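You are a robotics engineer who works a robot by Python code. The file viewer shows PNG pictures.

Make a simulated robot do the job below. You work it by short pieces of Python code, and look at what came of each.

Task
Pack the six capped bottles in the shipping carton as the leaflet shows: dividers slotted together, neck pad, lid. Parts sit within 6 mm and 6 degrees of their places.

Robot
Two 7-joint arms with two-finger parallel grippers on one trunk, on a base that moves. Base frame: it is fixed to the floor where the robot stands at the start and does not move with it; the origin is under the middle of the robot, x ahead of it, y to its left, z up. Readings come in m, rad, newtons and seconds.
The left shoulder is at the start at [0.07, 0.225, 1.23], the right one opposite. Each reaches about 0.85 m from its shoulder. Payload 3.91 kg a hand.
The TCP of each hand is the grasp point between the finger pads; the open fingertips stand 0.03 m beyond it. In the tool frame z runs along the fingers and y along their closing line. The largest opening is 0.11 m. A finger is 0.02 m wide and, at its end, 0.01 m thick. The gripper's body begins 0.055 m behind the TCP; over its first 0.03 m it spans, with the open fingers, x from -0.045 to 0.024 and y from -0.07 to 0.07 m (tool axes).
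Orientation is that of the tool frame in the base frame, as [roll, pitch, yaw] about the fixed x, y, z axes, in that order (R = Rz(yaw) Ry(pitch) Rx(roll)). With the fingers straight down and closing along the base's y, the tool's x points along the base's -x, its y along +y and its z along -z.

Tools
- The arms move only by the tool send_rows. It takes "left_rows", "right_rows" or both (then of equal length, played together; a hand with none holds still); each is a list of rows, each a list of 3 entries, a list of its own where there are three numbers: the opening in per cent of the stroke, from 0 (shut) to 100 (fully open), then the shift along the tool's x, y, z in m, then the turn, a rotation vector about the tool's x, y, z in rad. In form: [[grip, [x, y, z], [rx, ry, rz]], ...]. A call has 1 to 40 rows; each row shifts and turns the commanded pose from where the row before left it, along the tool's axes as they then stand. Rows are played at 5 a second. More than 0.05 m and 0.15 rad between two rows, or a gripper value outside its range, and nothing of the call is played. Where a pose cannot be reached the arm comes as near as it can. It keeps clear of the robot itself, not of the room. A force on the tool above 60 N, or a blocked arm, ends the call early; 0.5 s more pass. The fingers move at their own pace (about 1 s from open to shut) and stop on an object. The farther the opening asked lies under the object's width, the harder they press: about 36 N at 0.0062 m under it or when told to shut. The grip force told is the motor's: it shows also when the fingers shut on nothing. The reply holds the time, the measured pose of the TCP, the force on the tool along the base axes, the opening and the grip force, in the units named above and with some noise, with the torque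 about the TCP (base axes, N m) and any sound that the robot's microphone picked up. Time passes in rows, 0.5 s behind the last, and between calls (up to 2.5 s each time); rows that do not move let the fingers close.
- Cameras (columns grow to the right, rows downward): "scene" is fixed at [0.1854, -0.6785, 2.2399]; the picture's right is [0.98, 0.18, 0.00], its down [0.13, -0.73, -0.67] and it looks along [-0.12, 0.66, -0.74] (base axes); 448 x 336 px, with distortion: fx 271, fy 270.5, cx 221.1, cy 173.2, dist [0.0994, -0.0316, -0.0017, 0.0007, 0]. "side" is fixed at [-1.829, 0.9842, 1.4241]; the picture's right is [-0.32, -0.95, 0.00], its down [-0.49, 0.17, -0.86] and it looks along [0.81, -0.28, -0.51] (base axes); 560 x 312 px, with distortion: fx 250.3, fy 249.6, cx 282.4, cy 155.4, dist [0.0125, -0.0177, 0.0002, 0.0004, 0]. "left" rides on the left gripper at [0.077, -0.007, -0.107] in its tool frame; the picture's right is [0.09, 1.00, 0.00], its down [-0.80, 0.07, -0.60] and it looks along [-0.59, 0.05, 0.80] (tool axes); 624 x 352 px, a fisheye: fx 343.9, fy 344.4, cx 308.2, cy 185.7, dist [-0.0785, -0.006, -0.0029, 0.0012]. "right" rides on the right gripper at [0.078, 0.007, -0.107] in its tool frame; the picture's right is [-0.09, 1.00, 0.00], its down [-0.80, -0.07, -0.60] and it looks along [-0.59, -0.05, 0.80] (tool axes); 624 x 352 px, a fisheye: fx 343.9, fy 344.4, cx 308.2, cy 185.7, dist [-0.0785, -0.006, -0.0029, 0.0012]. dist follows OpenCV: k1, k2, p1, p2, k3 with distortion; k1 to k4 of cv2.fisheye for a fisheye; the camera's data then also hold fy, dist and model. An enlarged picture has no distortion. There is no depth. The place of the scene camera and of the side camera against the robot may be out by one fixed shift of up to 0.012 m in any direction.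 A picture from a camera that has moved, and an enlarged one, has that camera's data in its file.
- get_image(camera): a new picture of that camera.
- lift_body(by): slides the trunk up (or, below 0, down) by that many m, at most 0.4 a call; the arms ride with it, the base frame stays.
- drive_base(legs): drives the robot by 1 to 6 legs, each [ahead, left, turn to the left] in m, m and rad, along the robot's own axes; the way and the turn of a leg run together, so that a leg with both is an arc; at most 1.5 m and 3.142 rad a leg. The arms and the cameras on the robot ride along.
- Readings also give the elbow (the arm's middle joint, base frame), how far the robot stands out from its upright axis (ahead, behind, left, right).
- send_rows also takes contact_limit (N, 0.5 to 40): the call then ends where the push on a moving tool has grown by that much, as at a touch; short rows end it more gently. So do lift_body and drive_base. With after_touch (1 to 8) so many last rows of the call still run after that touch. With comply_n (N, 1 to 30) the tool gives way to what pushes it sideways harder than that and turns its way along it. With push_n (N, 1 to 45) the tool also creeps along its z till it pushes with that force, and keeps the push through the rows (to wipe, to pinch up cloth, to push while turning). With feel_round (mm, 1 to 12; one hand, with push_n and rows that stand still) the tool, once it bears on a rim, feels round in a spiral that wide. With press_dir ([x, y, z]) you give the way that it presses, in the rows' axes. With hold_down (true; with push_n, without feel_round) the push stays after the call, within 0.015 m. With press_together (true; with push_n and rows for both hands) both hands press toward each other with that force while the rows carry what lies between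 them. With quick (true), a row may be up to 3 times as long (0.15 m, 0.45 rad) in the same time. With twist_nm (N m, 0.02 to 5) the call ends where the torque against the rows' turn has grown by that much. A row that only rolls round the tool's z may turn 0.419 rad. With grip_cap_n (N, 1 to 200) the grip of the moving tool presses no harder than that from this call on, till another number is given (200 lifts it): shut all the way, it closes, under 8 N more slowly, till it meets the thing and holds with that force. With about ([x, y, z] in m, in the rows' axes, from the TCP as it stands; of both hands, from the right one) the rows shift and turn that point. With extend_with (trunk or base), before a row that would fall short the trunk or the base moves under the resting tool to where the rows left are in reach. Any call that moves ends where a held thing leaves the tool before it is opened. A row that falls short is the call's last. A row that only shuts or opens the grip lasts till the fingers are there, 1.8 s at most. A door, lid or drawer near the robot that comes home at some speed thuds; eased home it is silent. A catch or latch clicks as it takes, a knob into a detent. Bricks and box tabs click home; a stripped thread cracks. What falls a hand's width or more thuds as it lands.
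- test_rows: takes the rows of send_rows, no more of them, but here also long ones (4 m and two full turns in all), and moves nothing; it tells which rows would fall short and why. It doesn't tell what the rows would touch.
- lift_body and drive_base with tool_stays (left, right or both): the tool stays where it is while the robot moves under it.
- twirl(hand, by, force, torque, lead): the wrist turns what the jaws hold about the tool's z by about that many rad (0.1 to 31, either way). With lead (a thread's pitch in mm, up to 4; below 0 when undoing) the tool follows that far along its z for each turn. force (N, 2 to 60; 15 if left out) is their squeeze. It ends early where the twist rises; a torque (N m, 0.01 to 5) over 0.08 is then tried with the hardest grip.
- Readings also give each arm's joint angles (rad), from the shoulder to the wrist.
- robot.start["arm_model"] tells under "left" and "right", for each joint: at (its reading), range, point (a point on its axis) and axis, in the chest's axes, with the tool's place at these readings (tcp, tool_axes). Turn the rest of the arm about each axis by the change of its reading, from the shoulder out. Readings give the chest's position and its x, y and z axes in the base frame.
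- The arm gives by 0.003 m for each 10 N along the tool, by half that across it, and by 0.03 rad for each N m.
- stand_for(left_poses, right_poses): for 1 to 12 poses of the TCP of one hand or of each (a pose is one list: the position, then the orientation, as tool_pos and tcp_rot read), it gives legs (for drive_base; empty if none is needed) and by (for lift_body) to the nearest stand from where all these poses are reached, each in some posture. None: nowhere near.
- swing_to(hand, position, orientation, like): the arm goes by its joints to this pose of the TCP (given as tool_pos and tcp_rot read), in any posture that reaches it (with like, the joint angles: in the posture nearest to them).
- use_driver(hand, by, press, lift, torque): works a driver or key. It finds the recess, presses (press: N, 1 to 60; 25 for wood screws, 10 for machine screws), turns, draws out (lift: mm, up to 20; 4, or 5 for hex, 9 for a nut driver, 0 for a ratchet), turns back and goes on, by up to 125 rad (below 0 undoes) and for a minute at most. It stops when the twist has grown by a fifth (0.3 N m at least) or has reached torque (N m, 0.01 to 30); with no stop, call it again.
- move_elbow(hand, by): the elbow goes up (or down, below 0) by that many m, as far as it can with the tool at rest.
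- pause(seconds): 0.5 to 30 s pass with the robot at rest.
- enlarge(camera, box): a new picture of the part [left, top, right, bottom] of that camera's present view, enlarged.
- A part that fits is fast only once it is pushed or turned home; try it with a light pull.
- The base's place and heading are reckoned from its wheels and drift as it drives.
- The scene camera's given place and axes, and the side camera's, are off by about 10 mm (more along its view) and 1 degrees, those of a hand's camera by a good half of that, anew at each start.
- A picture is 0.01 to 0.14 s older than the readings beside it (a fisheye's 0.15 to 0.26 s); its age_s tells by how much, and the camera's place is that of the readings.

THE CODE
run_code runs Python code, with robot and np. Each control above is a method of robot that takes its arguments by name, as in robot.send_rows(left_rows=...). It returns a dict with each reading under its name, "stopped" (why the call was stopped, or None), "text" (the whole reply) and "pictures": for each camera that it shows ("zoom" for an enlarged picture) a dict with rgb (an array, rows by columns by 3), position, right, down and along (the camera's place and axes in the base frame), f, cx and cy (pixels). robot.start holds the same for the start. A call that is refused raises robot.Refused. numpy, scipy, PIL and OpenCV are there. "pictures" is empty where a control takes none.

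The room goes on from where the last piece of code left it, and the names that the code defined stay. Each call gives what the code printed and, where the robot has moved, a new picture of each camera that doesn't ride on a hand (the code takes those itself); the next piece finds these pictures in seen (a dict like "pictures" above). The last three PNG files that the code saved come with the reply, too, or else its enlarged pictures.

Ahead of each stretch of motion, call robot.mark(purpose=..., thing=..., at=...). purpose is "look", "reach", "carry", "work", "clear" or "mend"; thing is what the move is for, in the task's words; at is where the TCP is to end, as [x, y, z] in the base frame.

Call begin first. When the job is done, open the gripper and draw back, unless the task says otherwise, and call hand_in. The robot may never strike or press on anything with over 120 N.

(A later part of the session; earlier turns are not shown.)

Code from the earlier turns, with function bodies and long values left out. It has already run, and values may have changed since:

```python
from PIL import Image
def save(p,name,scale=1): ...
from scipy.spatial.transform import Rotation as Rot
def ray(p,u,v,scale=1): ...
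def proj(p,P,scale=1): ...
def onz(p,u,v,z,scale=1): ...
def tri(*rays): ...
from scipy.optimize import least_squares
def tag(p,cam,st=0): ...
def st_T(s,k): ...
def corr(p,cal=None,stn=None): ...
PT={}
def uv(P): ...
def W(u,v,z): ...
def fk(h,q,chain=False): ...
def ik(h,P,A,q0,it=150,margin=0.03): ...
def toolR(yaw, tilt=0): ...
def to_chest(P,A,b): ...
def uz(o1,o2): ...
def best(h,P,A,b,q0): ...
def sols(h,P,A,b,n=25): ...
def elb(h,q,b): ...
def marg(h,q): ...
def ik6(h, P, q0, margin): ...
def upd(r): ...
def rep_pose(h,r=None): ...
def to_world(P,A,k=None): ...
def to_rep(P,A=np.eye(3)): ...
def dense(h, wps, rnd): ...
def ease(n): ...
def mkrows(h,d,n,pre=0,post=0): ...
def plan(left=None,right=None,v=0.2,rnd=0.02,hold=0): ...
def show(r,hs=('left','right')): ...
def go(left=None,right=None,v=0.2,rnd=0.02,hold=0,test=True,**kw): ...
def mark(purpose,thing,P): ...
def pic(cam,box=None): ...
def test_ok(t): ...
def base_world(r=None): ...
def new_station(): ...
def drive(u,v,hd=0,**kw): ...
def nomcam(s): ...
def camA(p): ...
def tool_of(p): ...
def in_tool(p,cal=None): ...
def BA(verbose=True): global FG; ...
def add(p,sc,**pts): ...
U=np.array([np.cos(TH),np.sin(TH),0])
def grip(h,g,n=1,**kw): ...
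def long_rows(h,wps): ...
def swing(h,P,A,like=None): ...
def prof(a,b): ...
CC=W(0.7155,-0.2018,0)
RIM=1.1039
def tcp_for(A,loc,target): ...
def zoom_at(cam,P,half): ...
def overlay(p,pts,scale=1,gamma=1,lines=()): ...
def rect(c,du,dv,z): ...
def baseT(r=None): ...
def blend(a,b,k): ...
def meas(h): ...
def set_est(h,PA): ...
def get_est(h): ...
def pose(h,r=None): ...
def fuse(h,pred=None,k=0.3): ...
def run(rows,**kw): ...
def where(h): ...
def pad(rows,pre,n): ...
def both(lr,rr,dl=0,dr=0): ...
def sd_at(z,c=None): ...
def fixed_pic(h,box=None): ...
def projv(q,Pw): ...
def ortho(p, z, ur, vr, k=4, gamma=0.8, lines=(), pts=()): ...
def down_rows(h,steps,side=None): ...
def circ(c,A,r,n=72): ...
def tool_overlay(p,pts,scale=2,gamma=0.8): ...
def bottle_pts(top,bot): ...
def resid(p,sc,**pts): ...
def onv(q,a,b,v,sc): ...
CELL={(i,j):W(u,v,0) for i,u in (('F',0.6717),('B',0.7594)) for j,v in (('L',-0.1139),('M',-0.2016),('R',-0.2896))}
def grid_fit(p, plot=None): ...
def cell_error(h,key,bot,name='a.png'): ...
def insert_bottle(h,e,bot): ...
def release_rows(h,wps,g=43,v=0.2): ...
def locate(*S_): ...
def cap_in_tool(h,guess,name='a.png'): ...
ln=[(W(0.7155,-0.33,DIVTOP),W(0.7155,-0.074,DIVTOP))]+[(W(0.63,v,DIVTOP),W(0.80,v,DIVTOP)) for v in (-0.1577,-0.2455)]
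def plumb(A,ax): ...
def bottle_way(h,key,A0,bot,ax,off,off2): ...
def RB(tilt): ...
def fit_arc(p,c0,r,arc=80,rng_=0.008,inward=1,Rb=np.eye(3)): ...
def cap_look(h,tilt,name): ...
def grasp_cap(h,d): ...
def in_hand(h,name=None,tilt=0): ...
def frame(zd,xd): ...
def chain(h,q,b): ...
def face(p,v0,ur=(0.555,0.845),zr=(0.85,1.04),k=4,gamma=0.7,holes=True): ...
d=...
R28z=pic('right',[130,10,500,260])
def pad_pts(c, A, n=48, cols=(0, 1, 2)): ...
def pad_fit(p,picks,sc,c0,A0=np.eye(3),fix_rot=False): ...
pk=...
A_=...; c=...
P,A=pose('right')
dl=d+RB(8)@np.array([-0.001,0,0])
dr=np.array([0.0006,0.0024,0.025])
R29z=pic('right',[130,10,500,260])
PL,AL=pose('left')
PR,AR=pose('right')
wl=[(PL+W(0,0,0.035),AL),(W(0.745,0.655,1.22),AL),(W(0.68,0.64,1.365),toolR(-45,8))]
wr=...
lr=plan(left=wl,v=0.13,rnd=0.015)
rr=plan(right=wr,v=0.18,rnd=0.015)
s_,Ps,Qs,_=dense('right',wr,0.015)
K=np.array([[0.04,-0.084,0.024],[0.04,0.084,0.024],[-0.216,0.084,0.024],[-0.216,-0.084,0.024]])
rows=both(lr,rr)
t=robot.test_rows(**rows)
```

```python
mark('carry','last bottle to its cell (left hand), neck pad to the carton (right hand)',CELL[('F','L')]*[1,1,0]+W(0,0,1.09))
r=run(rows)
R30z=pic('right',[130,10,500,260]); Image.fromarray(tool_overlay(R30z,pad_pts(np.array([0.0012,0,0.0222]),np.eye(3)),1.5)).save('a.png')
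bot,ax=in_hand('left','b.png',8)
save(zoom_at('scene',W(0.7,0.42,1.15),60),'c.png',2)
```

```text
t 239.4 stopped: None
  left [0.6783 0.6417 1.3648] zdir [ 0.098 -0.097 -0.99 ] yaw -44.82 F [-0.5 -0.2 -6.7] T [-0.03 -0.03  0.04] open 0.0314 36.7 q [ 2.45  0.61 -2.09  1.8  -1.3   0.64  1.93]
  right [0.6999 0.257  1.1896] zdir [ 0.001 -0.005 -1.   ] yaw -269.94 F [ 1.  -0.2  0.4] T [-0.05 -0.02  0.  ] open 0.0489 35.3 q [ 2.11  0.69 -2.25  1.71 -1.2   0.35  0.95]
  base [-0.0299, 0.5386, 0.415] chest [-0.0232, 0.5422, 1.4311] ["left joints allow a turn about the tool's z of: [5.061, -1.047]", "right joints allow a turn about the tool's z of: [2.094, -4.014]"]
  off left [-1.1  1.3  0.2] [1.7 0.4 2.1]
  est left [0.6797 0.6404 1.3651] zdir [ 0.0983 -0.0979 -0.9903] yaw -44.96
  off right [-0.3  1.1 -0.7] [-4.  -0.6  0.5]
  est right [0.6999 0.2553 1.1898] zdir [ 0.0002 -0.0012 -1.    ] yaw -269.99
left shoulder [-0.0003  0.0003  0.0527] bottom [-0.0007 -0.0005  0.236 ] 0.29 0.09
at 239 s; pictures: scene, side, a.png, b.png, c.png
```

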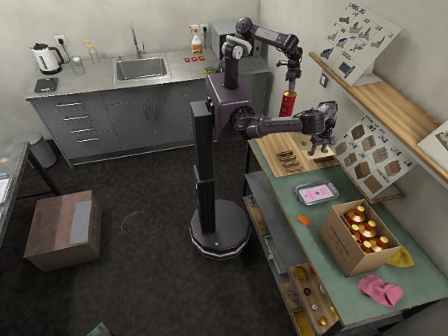

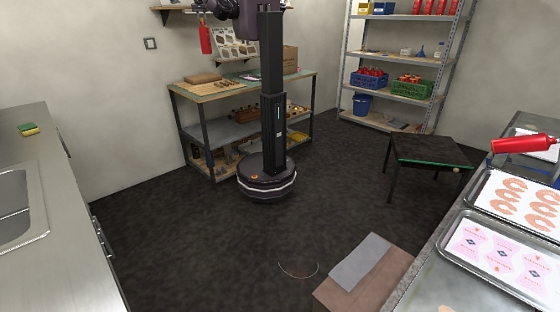

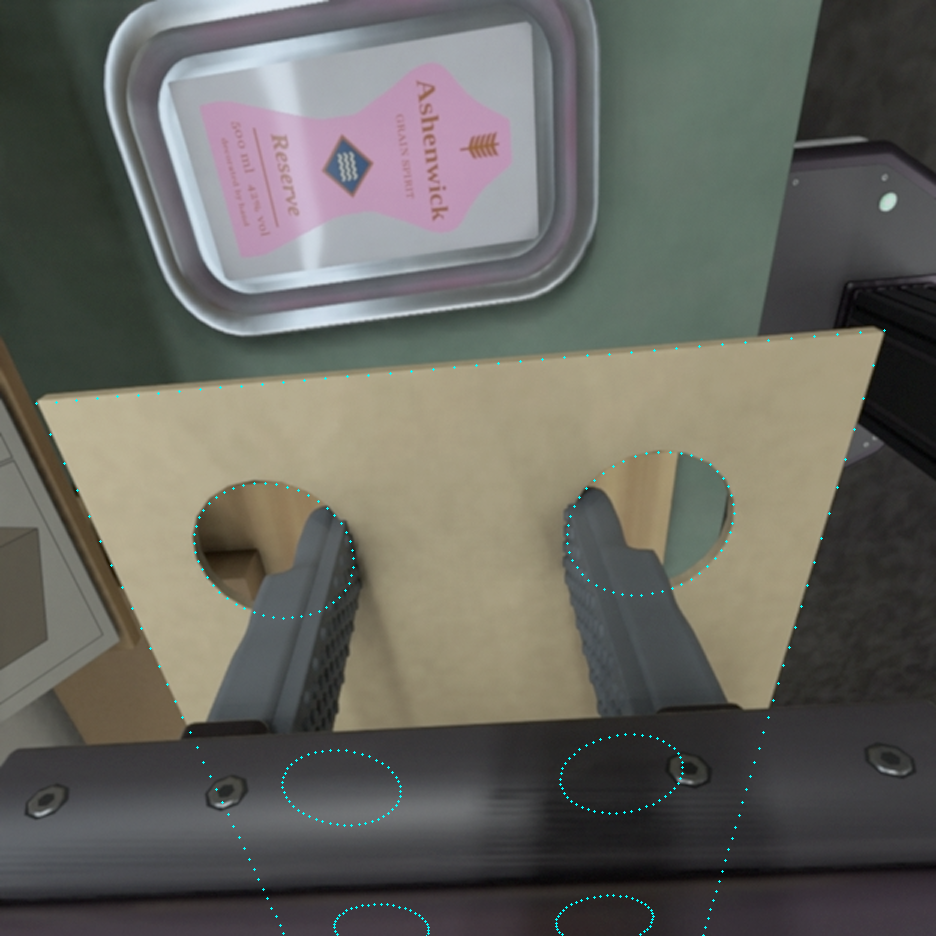

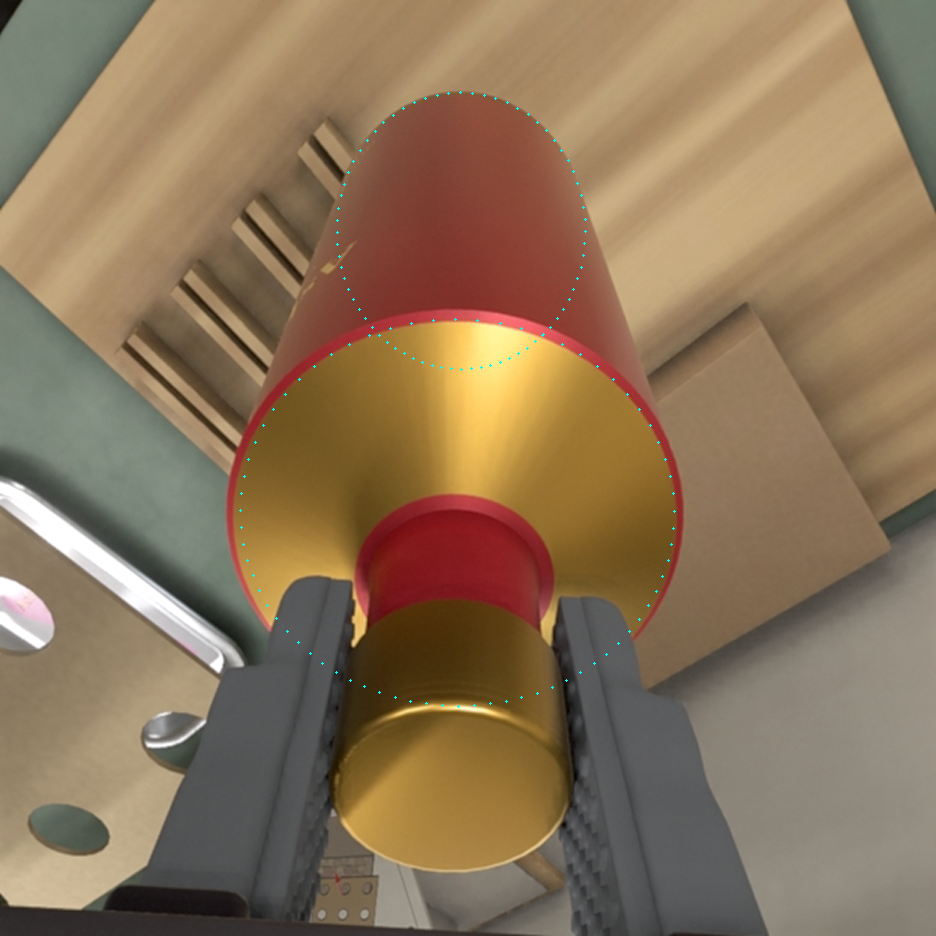

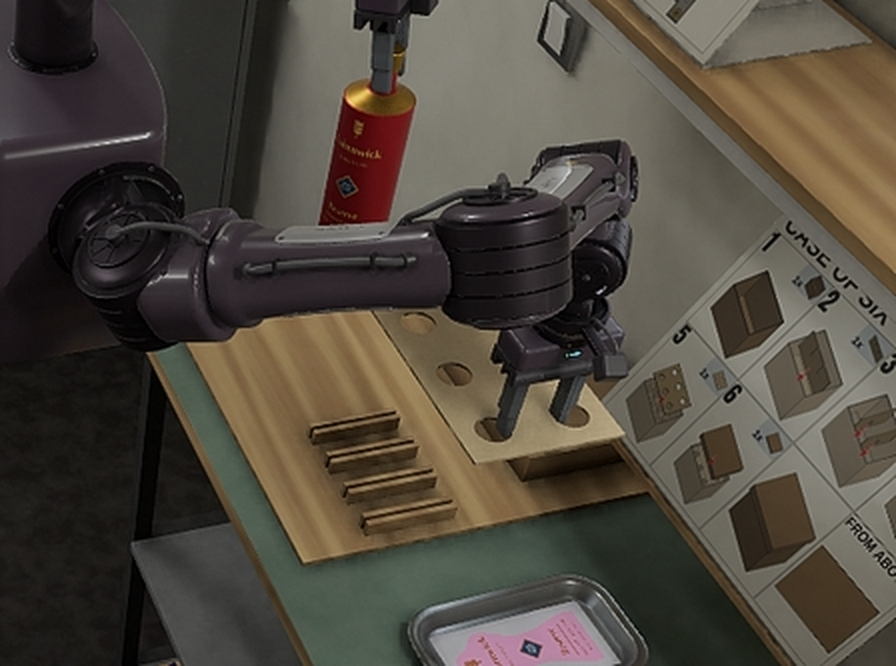

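```python
Slid=zoom_at('side',W(0.965,0.567,0.89),26); Llid=pic('left',[330,20,520,210])
mark('carry','last bottle and neck pad to the carton',CELL[('F','L')]*[1,1,0]+W(0,0,1.09))
r=drive(0.187,-0.215)
for h in ('left','right'): fuse(h,None,0.5); where(h)
L31=pic('left'); R31=pic('right')
names=['c_top_FL','c_top_BL','c_top_BR','c_top_FR','c_bot_FL','c_bot_FR','c_bot_BL','c_bot_BR','table_FR','shelf_FR']
Image.fromarray(overlay(L31,[PT[n] for n in names],2,0.7)).save('a.png')
Image.fromarray(overlay(R31,[PT[n] for n in names],2,0.7)).save('b.png')
save(Slid,'c.png',2)
```

```text
t 244.3 stopped: None
  left [ 0.6694 -0.0811  1.3642] zdir [ 0.099 -0.096 -0.99 ] yaw -45.09 F [ 0.7 -0.9 -6.4] T [ 0.02 -0.03  0.01] open 0.0314 36.3 q [ 2.45  0.61 -2.09  1.8  -1.3   0.64  1.93]
  right [ 0.6889 -0.4682  1.1897] zdir [-0.    -0.001 -1.   ] yaw 89.77 F [-0.1 -0.5  0. ] T [0.04 0.   0.01] open 0.0489 35.9 q [ 2.11  0.69 -2.25  1.72 -1.2   0.35  0.95]
  base [0.2522, -0.1239, 0.408] chest [0.2618, -0.121, 1.4298] []
  base uv [ 0.1794 -0.2271  0.    ] -0.5017059290593248
  est left [ 0.6704 -0.0822  1.3644] zdir [ 0.0984 -0.0972 -0.9904] yaw -45.21
  est right [ 0.6886 -0.4683  1.1892] zdir [-0.0004 -0.0016 -1.    ] yaw 89.66
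at 244 s; pictures: scene, side, a.png, b.png, c.png
```

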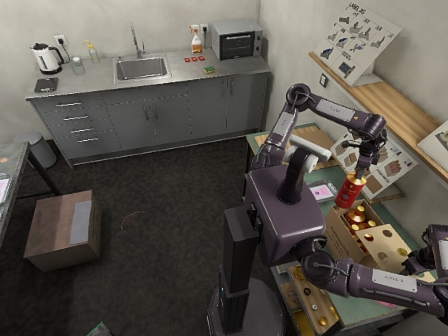

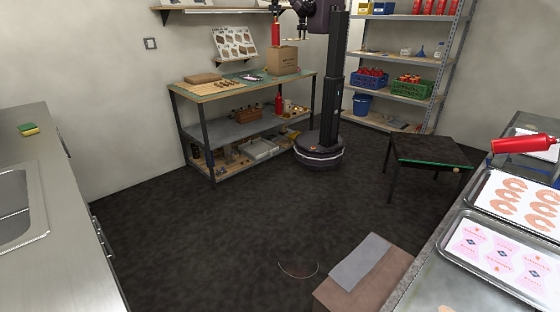

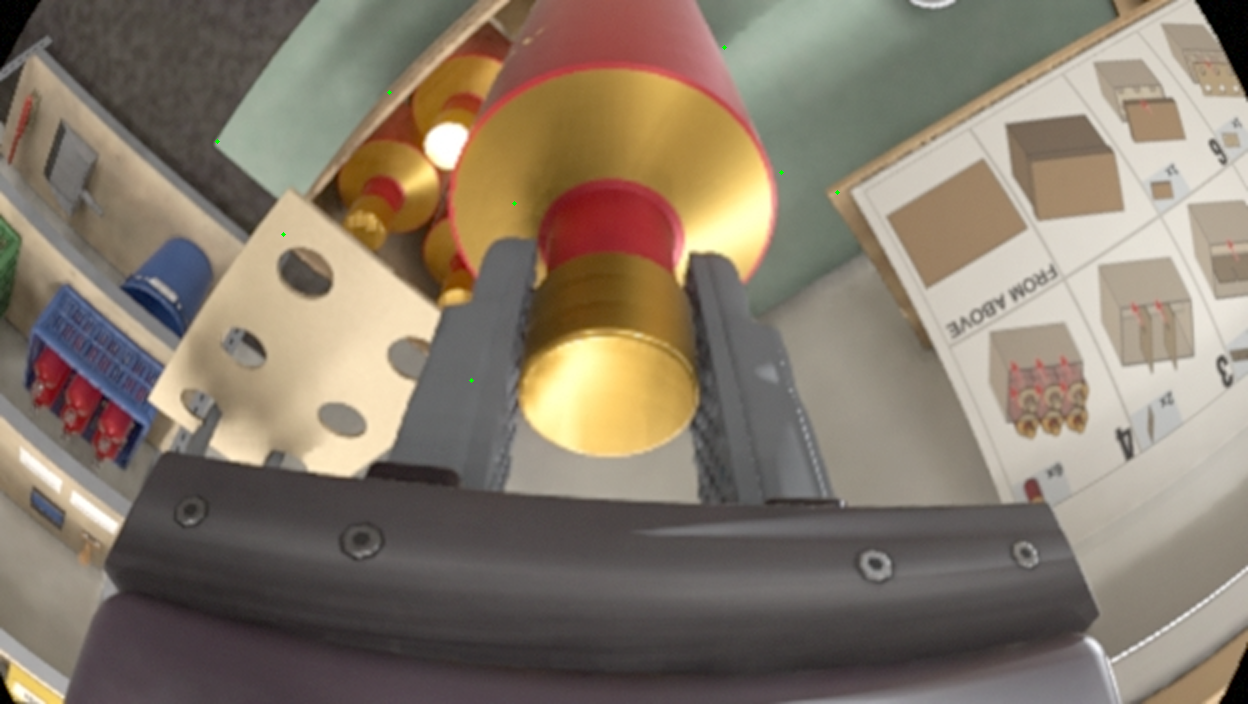

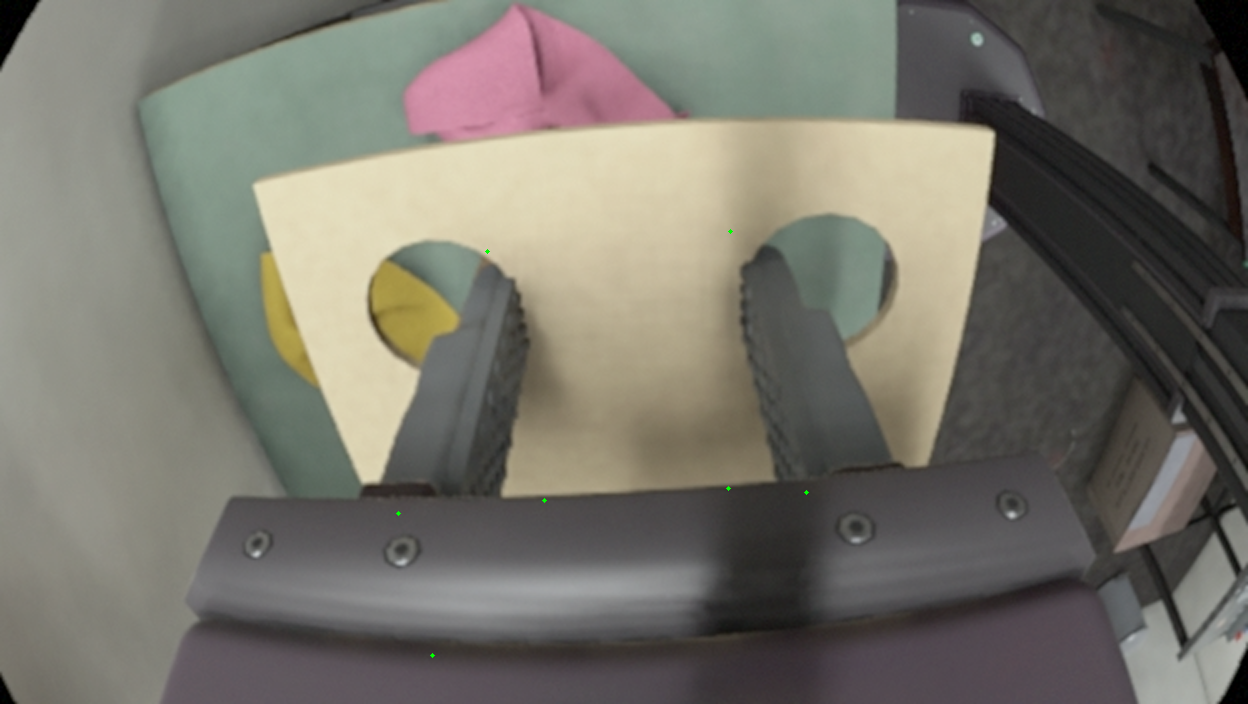

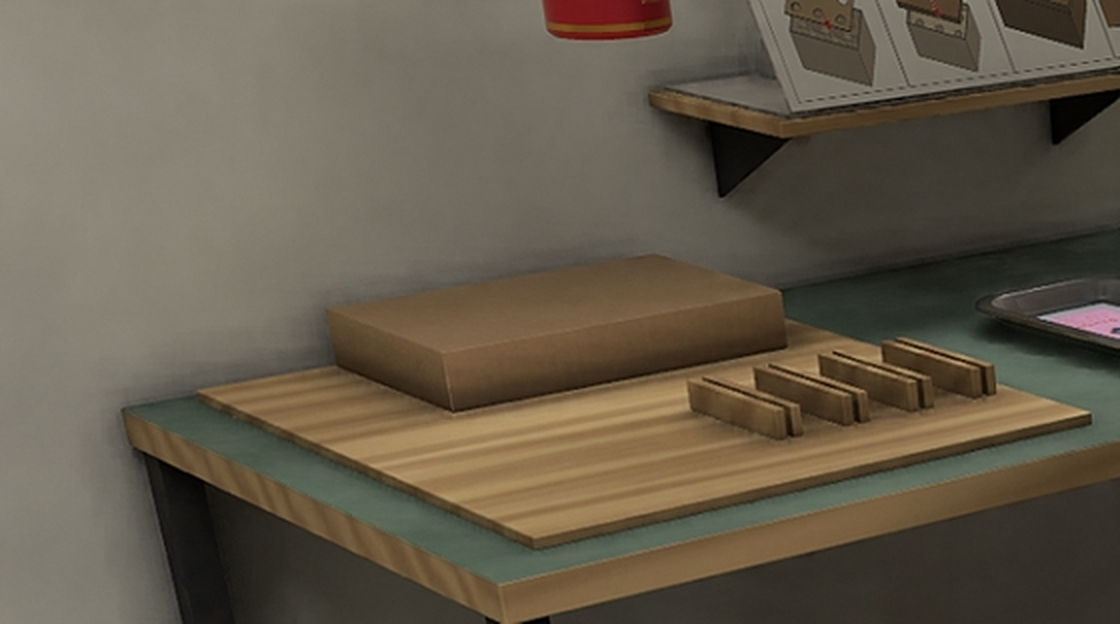

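```python
L31z=pic('left',[90,0,520,120])
Image.fromarray(overlay(L31z,[PT[n] for n in names],2,0.7,rect(CC,0.0895,0.1335,RIM))).save('a.png'); print(L31z['rgb'].shape)
S31=zoom_at('scene',W(0.7155,-0.2,1.1),50); Image.fromarray(overlay(S31,[PT[n] for n in names],2.5,0.7)).save('b.png')
```

```text
(624, 624, 3)
at 244 s; pictures: a.png, b.png
```

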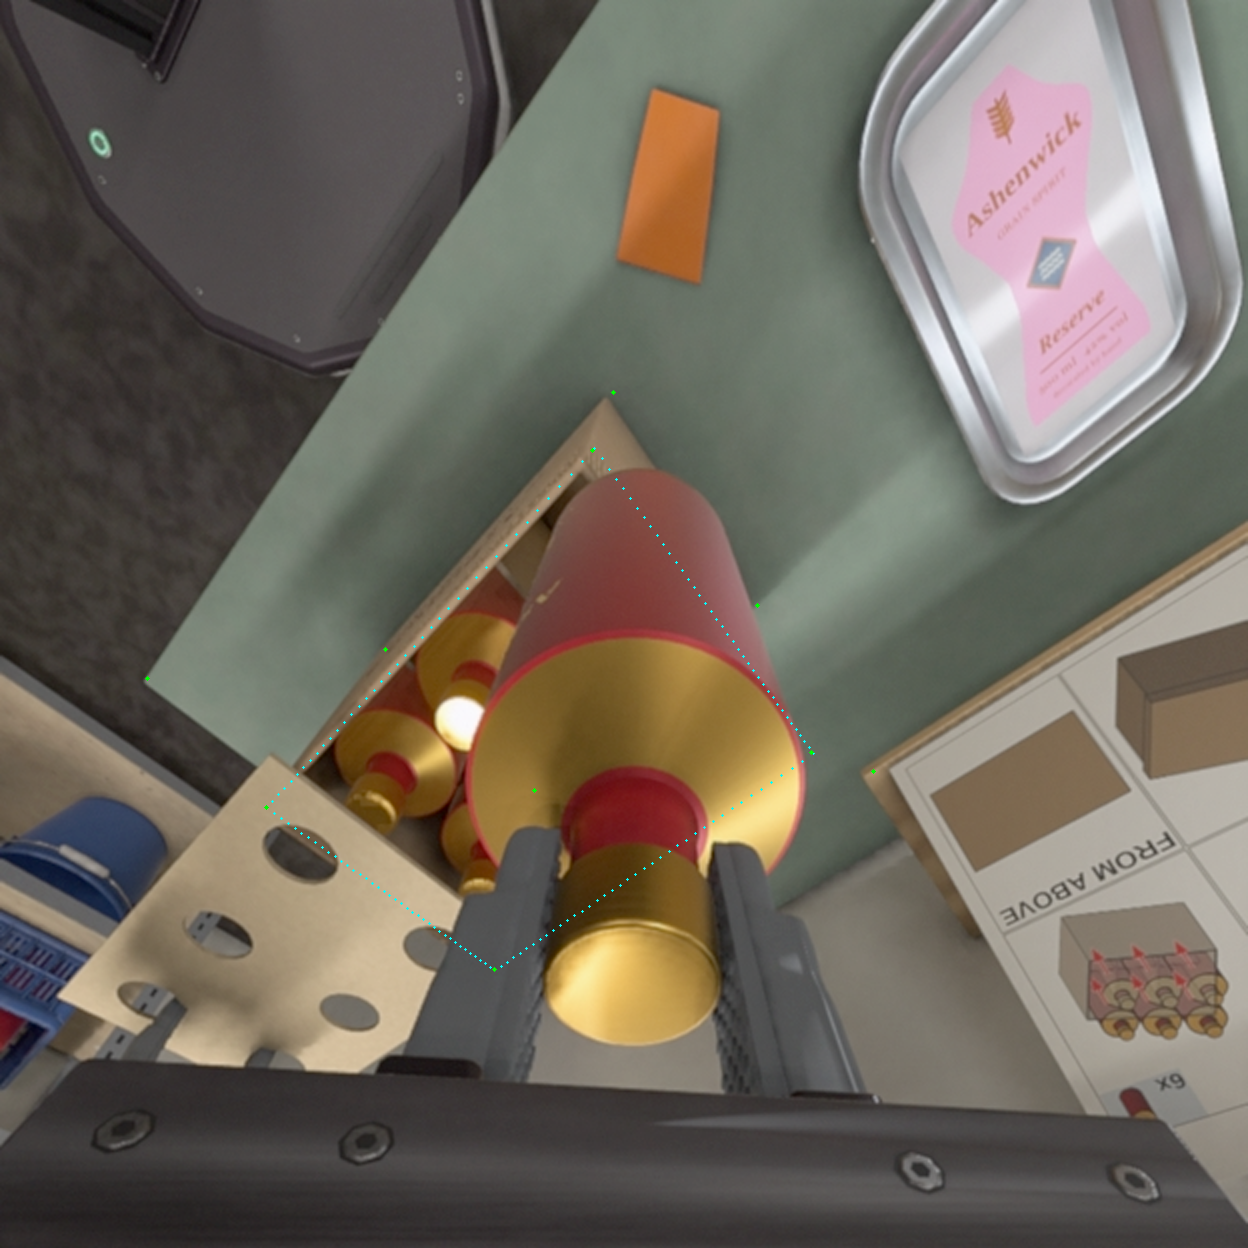

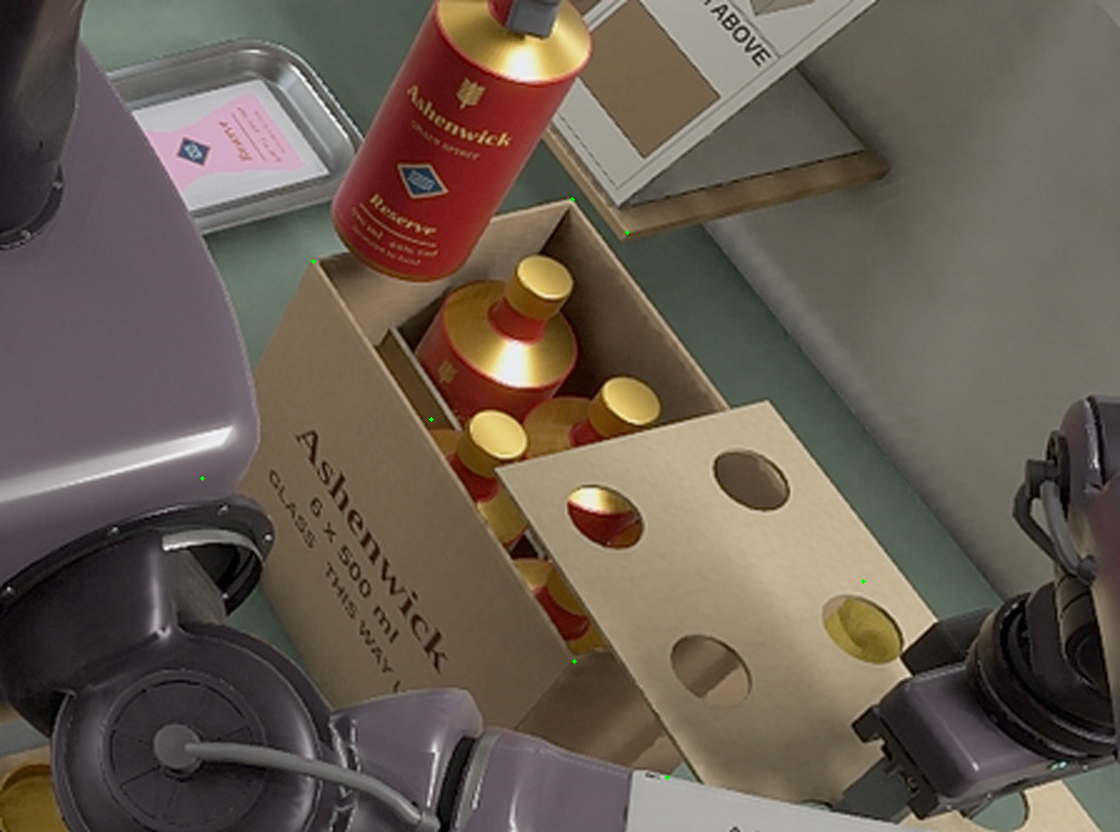

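```python
L31y=pic('left',[225,0,345,30])
Image.fromarray(overlay(L31y,[PT[n] for n in names],2,0.8)).save('a.png')
Lpad=pic('left',[60,80,240,250]); save(Lpad,'b.png',2)
```

```text
at 244 s; pictures: a.png, b.png
```

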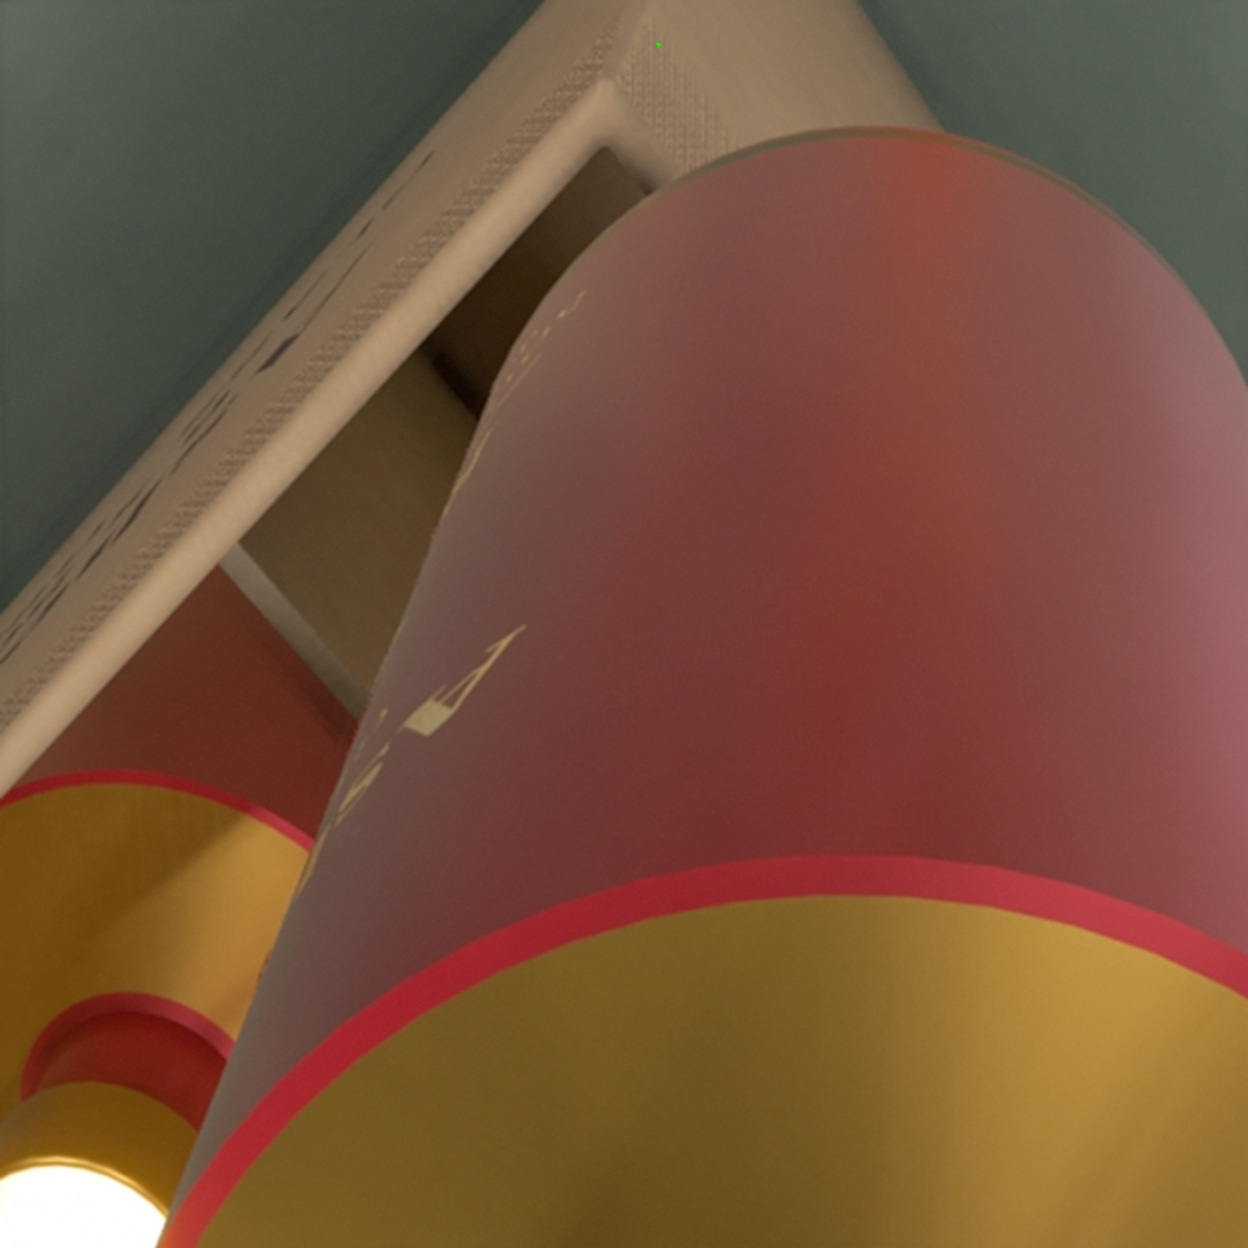

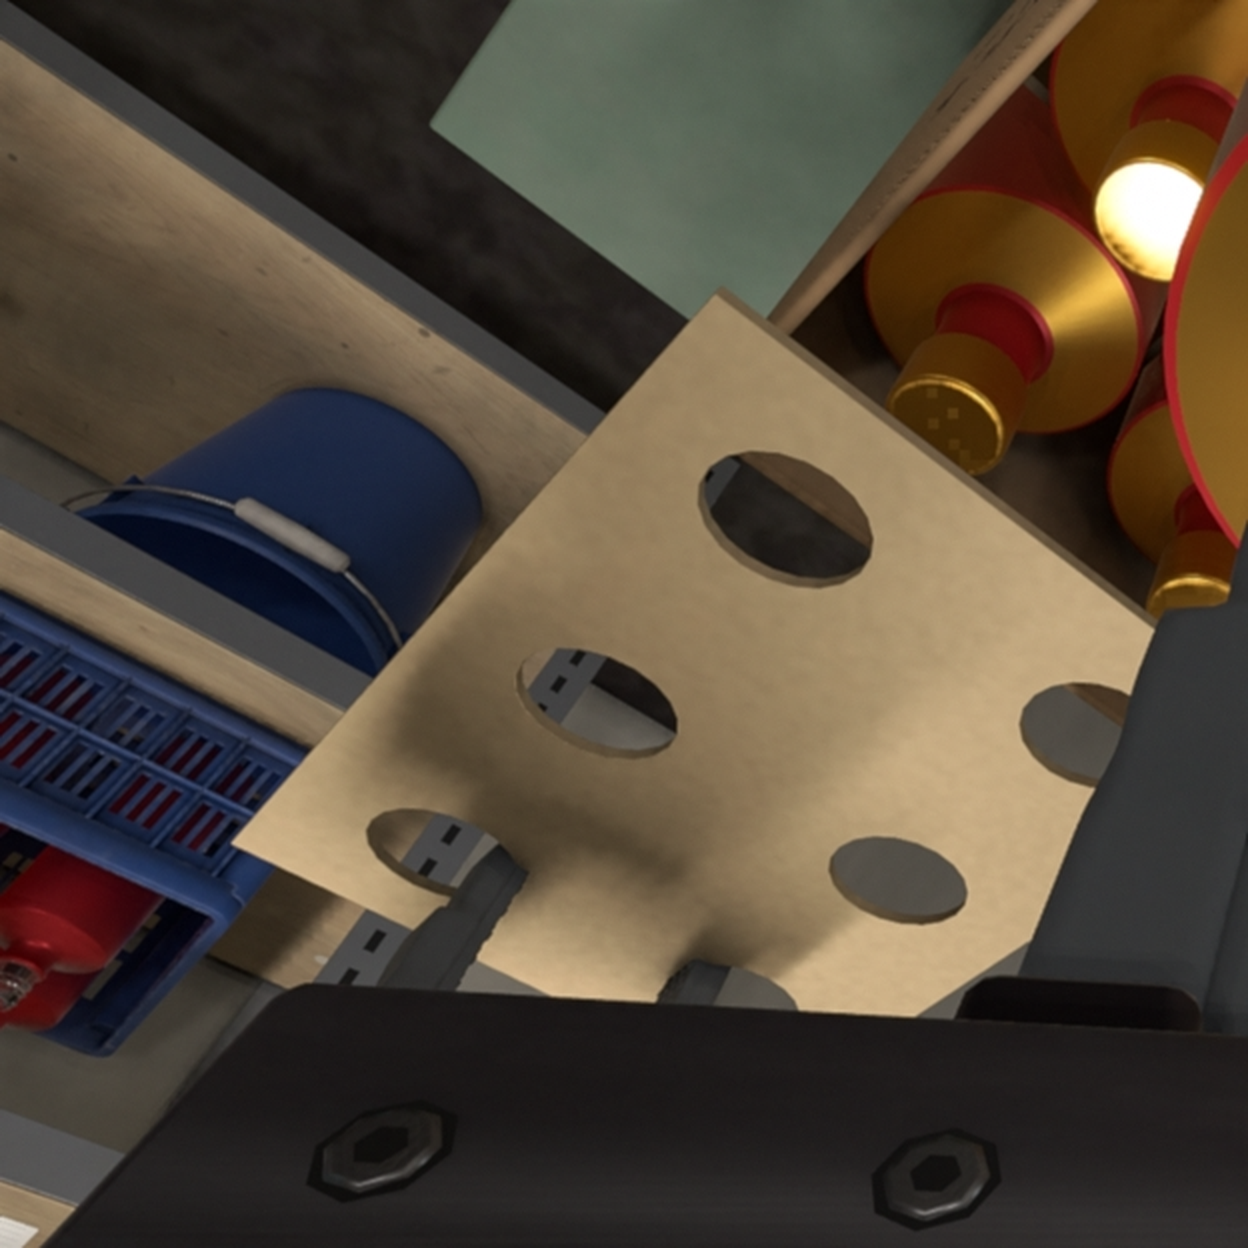

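```python
locate((L31y,2,{'c_top_FL':(606,72)}),(L31z,2,{'c_bot_FL':(607,397),'table_FR':(146,681),'shelf_FR':(863,772)}),(Lpad,2,{'table_FR':(431,127)}))
bot,ax=in_hand('left',None,8)
way=bottle_way('left',('F','L'),toolR(-45,8),bot,ax,W(0.007,-0.006,0),W(0.0005,-0.0005,0))
for w in way: print(uv(w[0]),uv(w[0]+w[1]@bot))
P,A=pose('left'); print('now',uv(P+A@bot))
rows=plan(left=way,v=0.12,rnd=0.006,hold=1); print(len(rows['left_rows']),robot.test_rows(**rows)['text'])
Image.fromarray(overlay(L31z,[PT[n] for n in names],2,0.7,rect(CC,0.0895,0.1335,RIM)+ln)).save('a.png')
```

```text
left c_top_FL [ 0.1  0.1 -0. ]
   left c_bot_FL [-0.9 -0.2 -0. ]
   left table_FR [-0.2 -1.   0.9]
   left shelf_FR [1.8 1.8 1. ]
   left table_FR [-0.4  0.4 -0.2]
station 10 [ 0.0037 -0.0009  0.0109] was [ 0.0058 -0.0074  0.0147]
  est left [ 0.6718 -0.0773  1.3644] zdir [ 0.098  -0.0976 -0.9904] yaw -45.43
  est right [ 0.6886 -0.4635  1.1892] zdir [-0.0004 -0.0016 -1.    ] yaw 89.44
left shoulder [-0.0003  0.0001  0.0527] bottom [-0.0008  0.0002  0.236 ] 0.27 0.09
[ 0.6785 -0.1198  1.3659] [ 0.6787 -0.1199  1.1279]
[ 0.6785 -0.1198  1.3019] [ 0.6787 -0.1199  1.0639]
[ 0.672  -0.1143  1.248 ] [ 0.6722 -0.1144  1.01  ]
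now [ 0.6726 -0.0774  1.1264]
10 every row is in reach
at 244 s; pictures: scene, side, a.png
```

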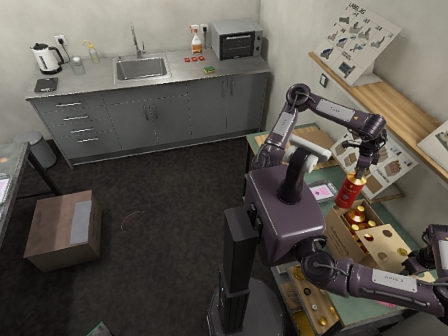

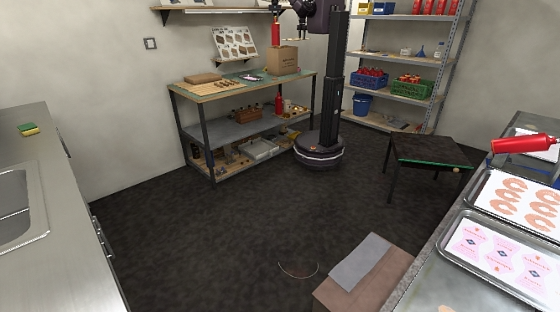

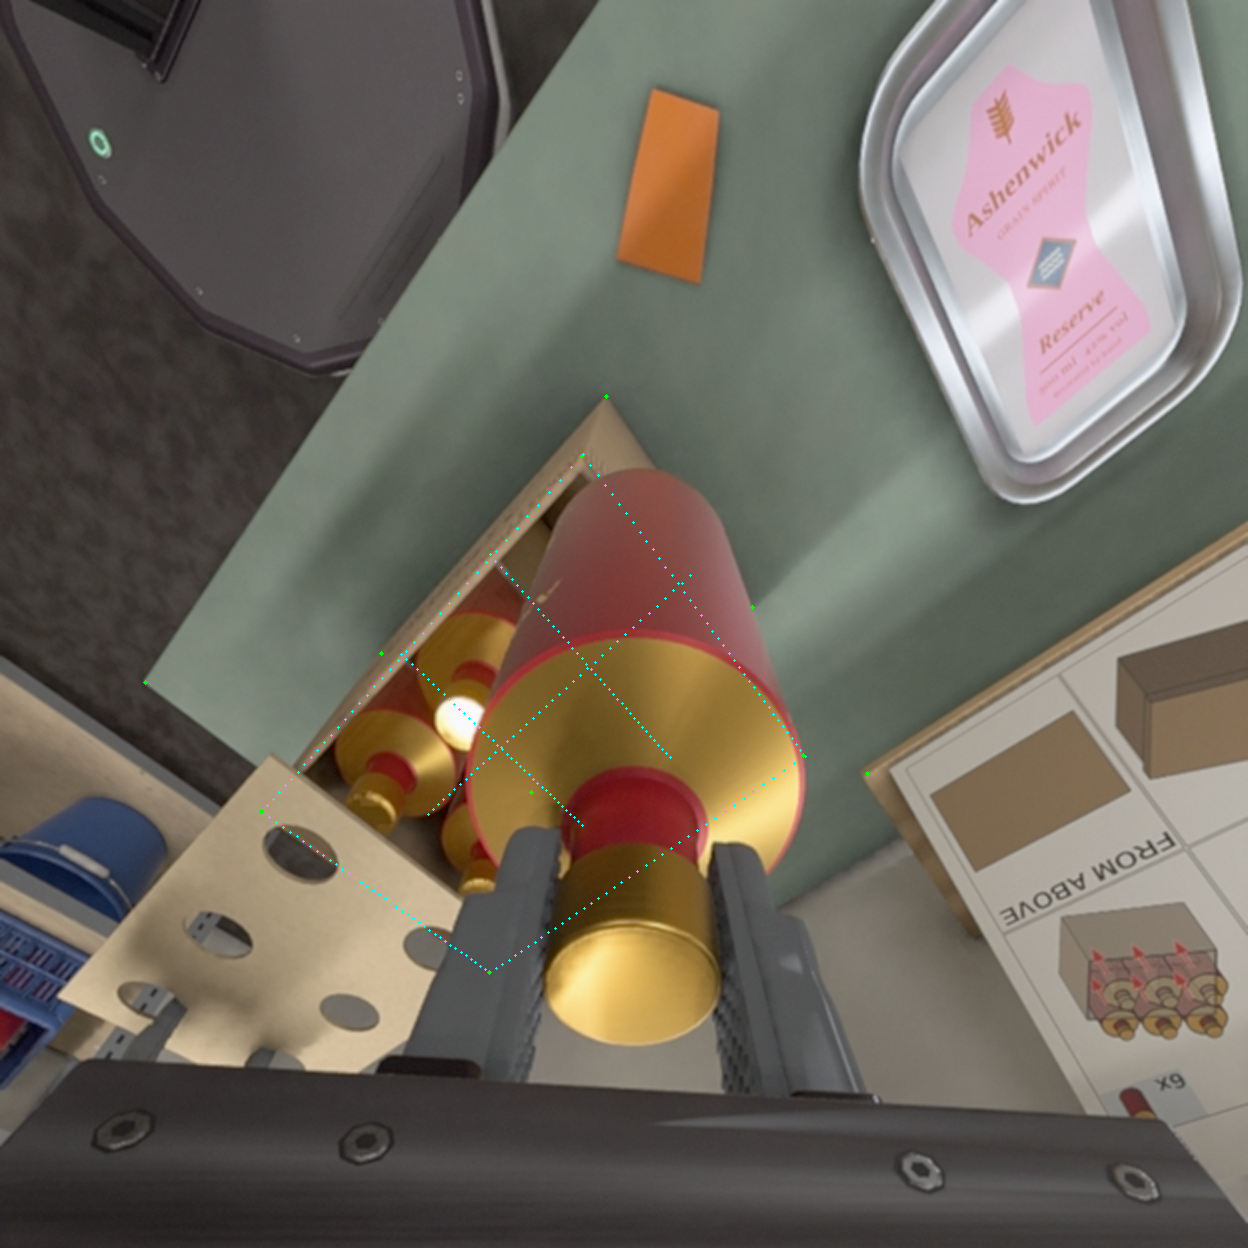

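```python
mark('carry','last bottle into the front left cell',CELL[('F','L')]*[1,1,0]+W(0,0,1.09))
r=run(rows)
e=cell_error('left',('F','L'),bot,'a.png')
Lq=pic('left',[150,0,470,200]); Image.fromarray(overlay(Lq,[PT[n] for n in names],2,0.7,rect(CC,0.0895,0.1335,RIM)+ln)).save('b.png')
```

```text
t 246.4 stopped: None
  left [ 0.669  -0.1122  1.2484] zdir [ 0.097 -0.092 -0.991] yaw -44.85 F [-0.1  1.  -5.4] T [-0.01 -0.02  0.  ] open 0.0314 36.1 q [ 2.23  0.55 -2.13  1.89 -1.09  0.39  2.12]
  base [0.2522, -0.1239, 0.408] chest [0.2603, -0.1209, 1.4285] ["left joints allow a turn about the tool's z of: [5.236, -0.873]"]
  off left [-2.3  1.2  0.2] [2.5 0.9 3.5]
  est left [ 0.6713 -0.114   1.2481] zdir [ 0.0959 -0.096  -0.9907] yaw -44.94
{'long': [0.7127, 3.3166], 'L': [-0.1583, 7.6724], 'R': [-0.2443, 0.3777]} bottom [ 0.67   -0.1141  1.01  ] move [-0.0012 -0.0003  0.    ]
at 246 s; pictures: scene, side, a.png, b.png
```

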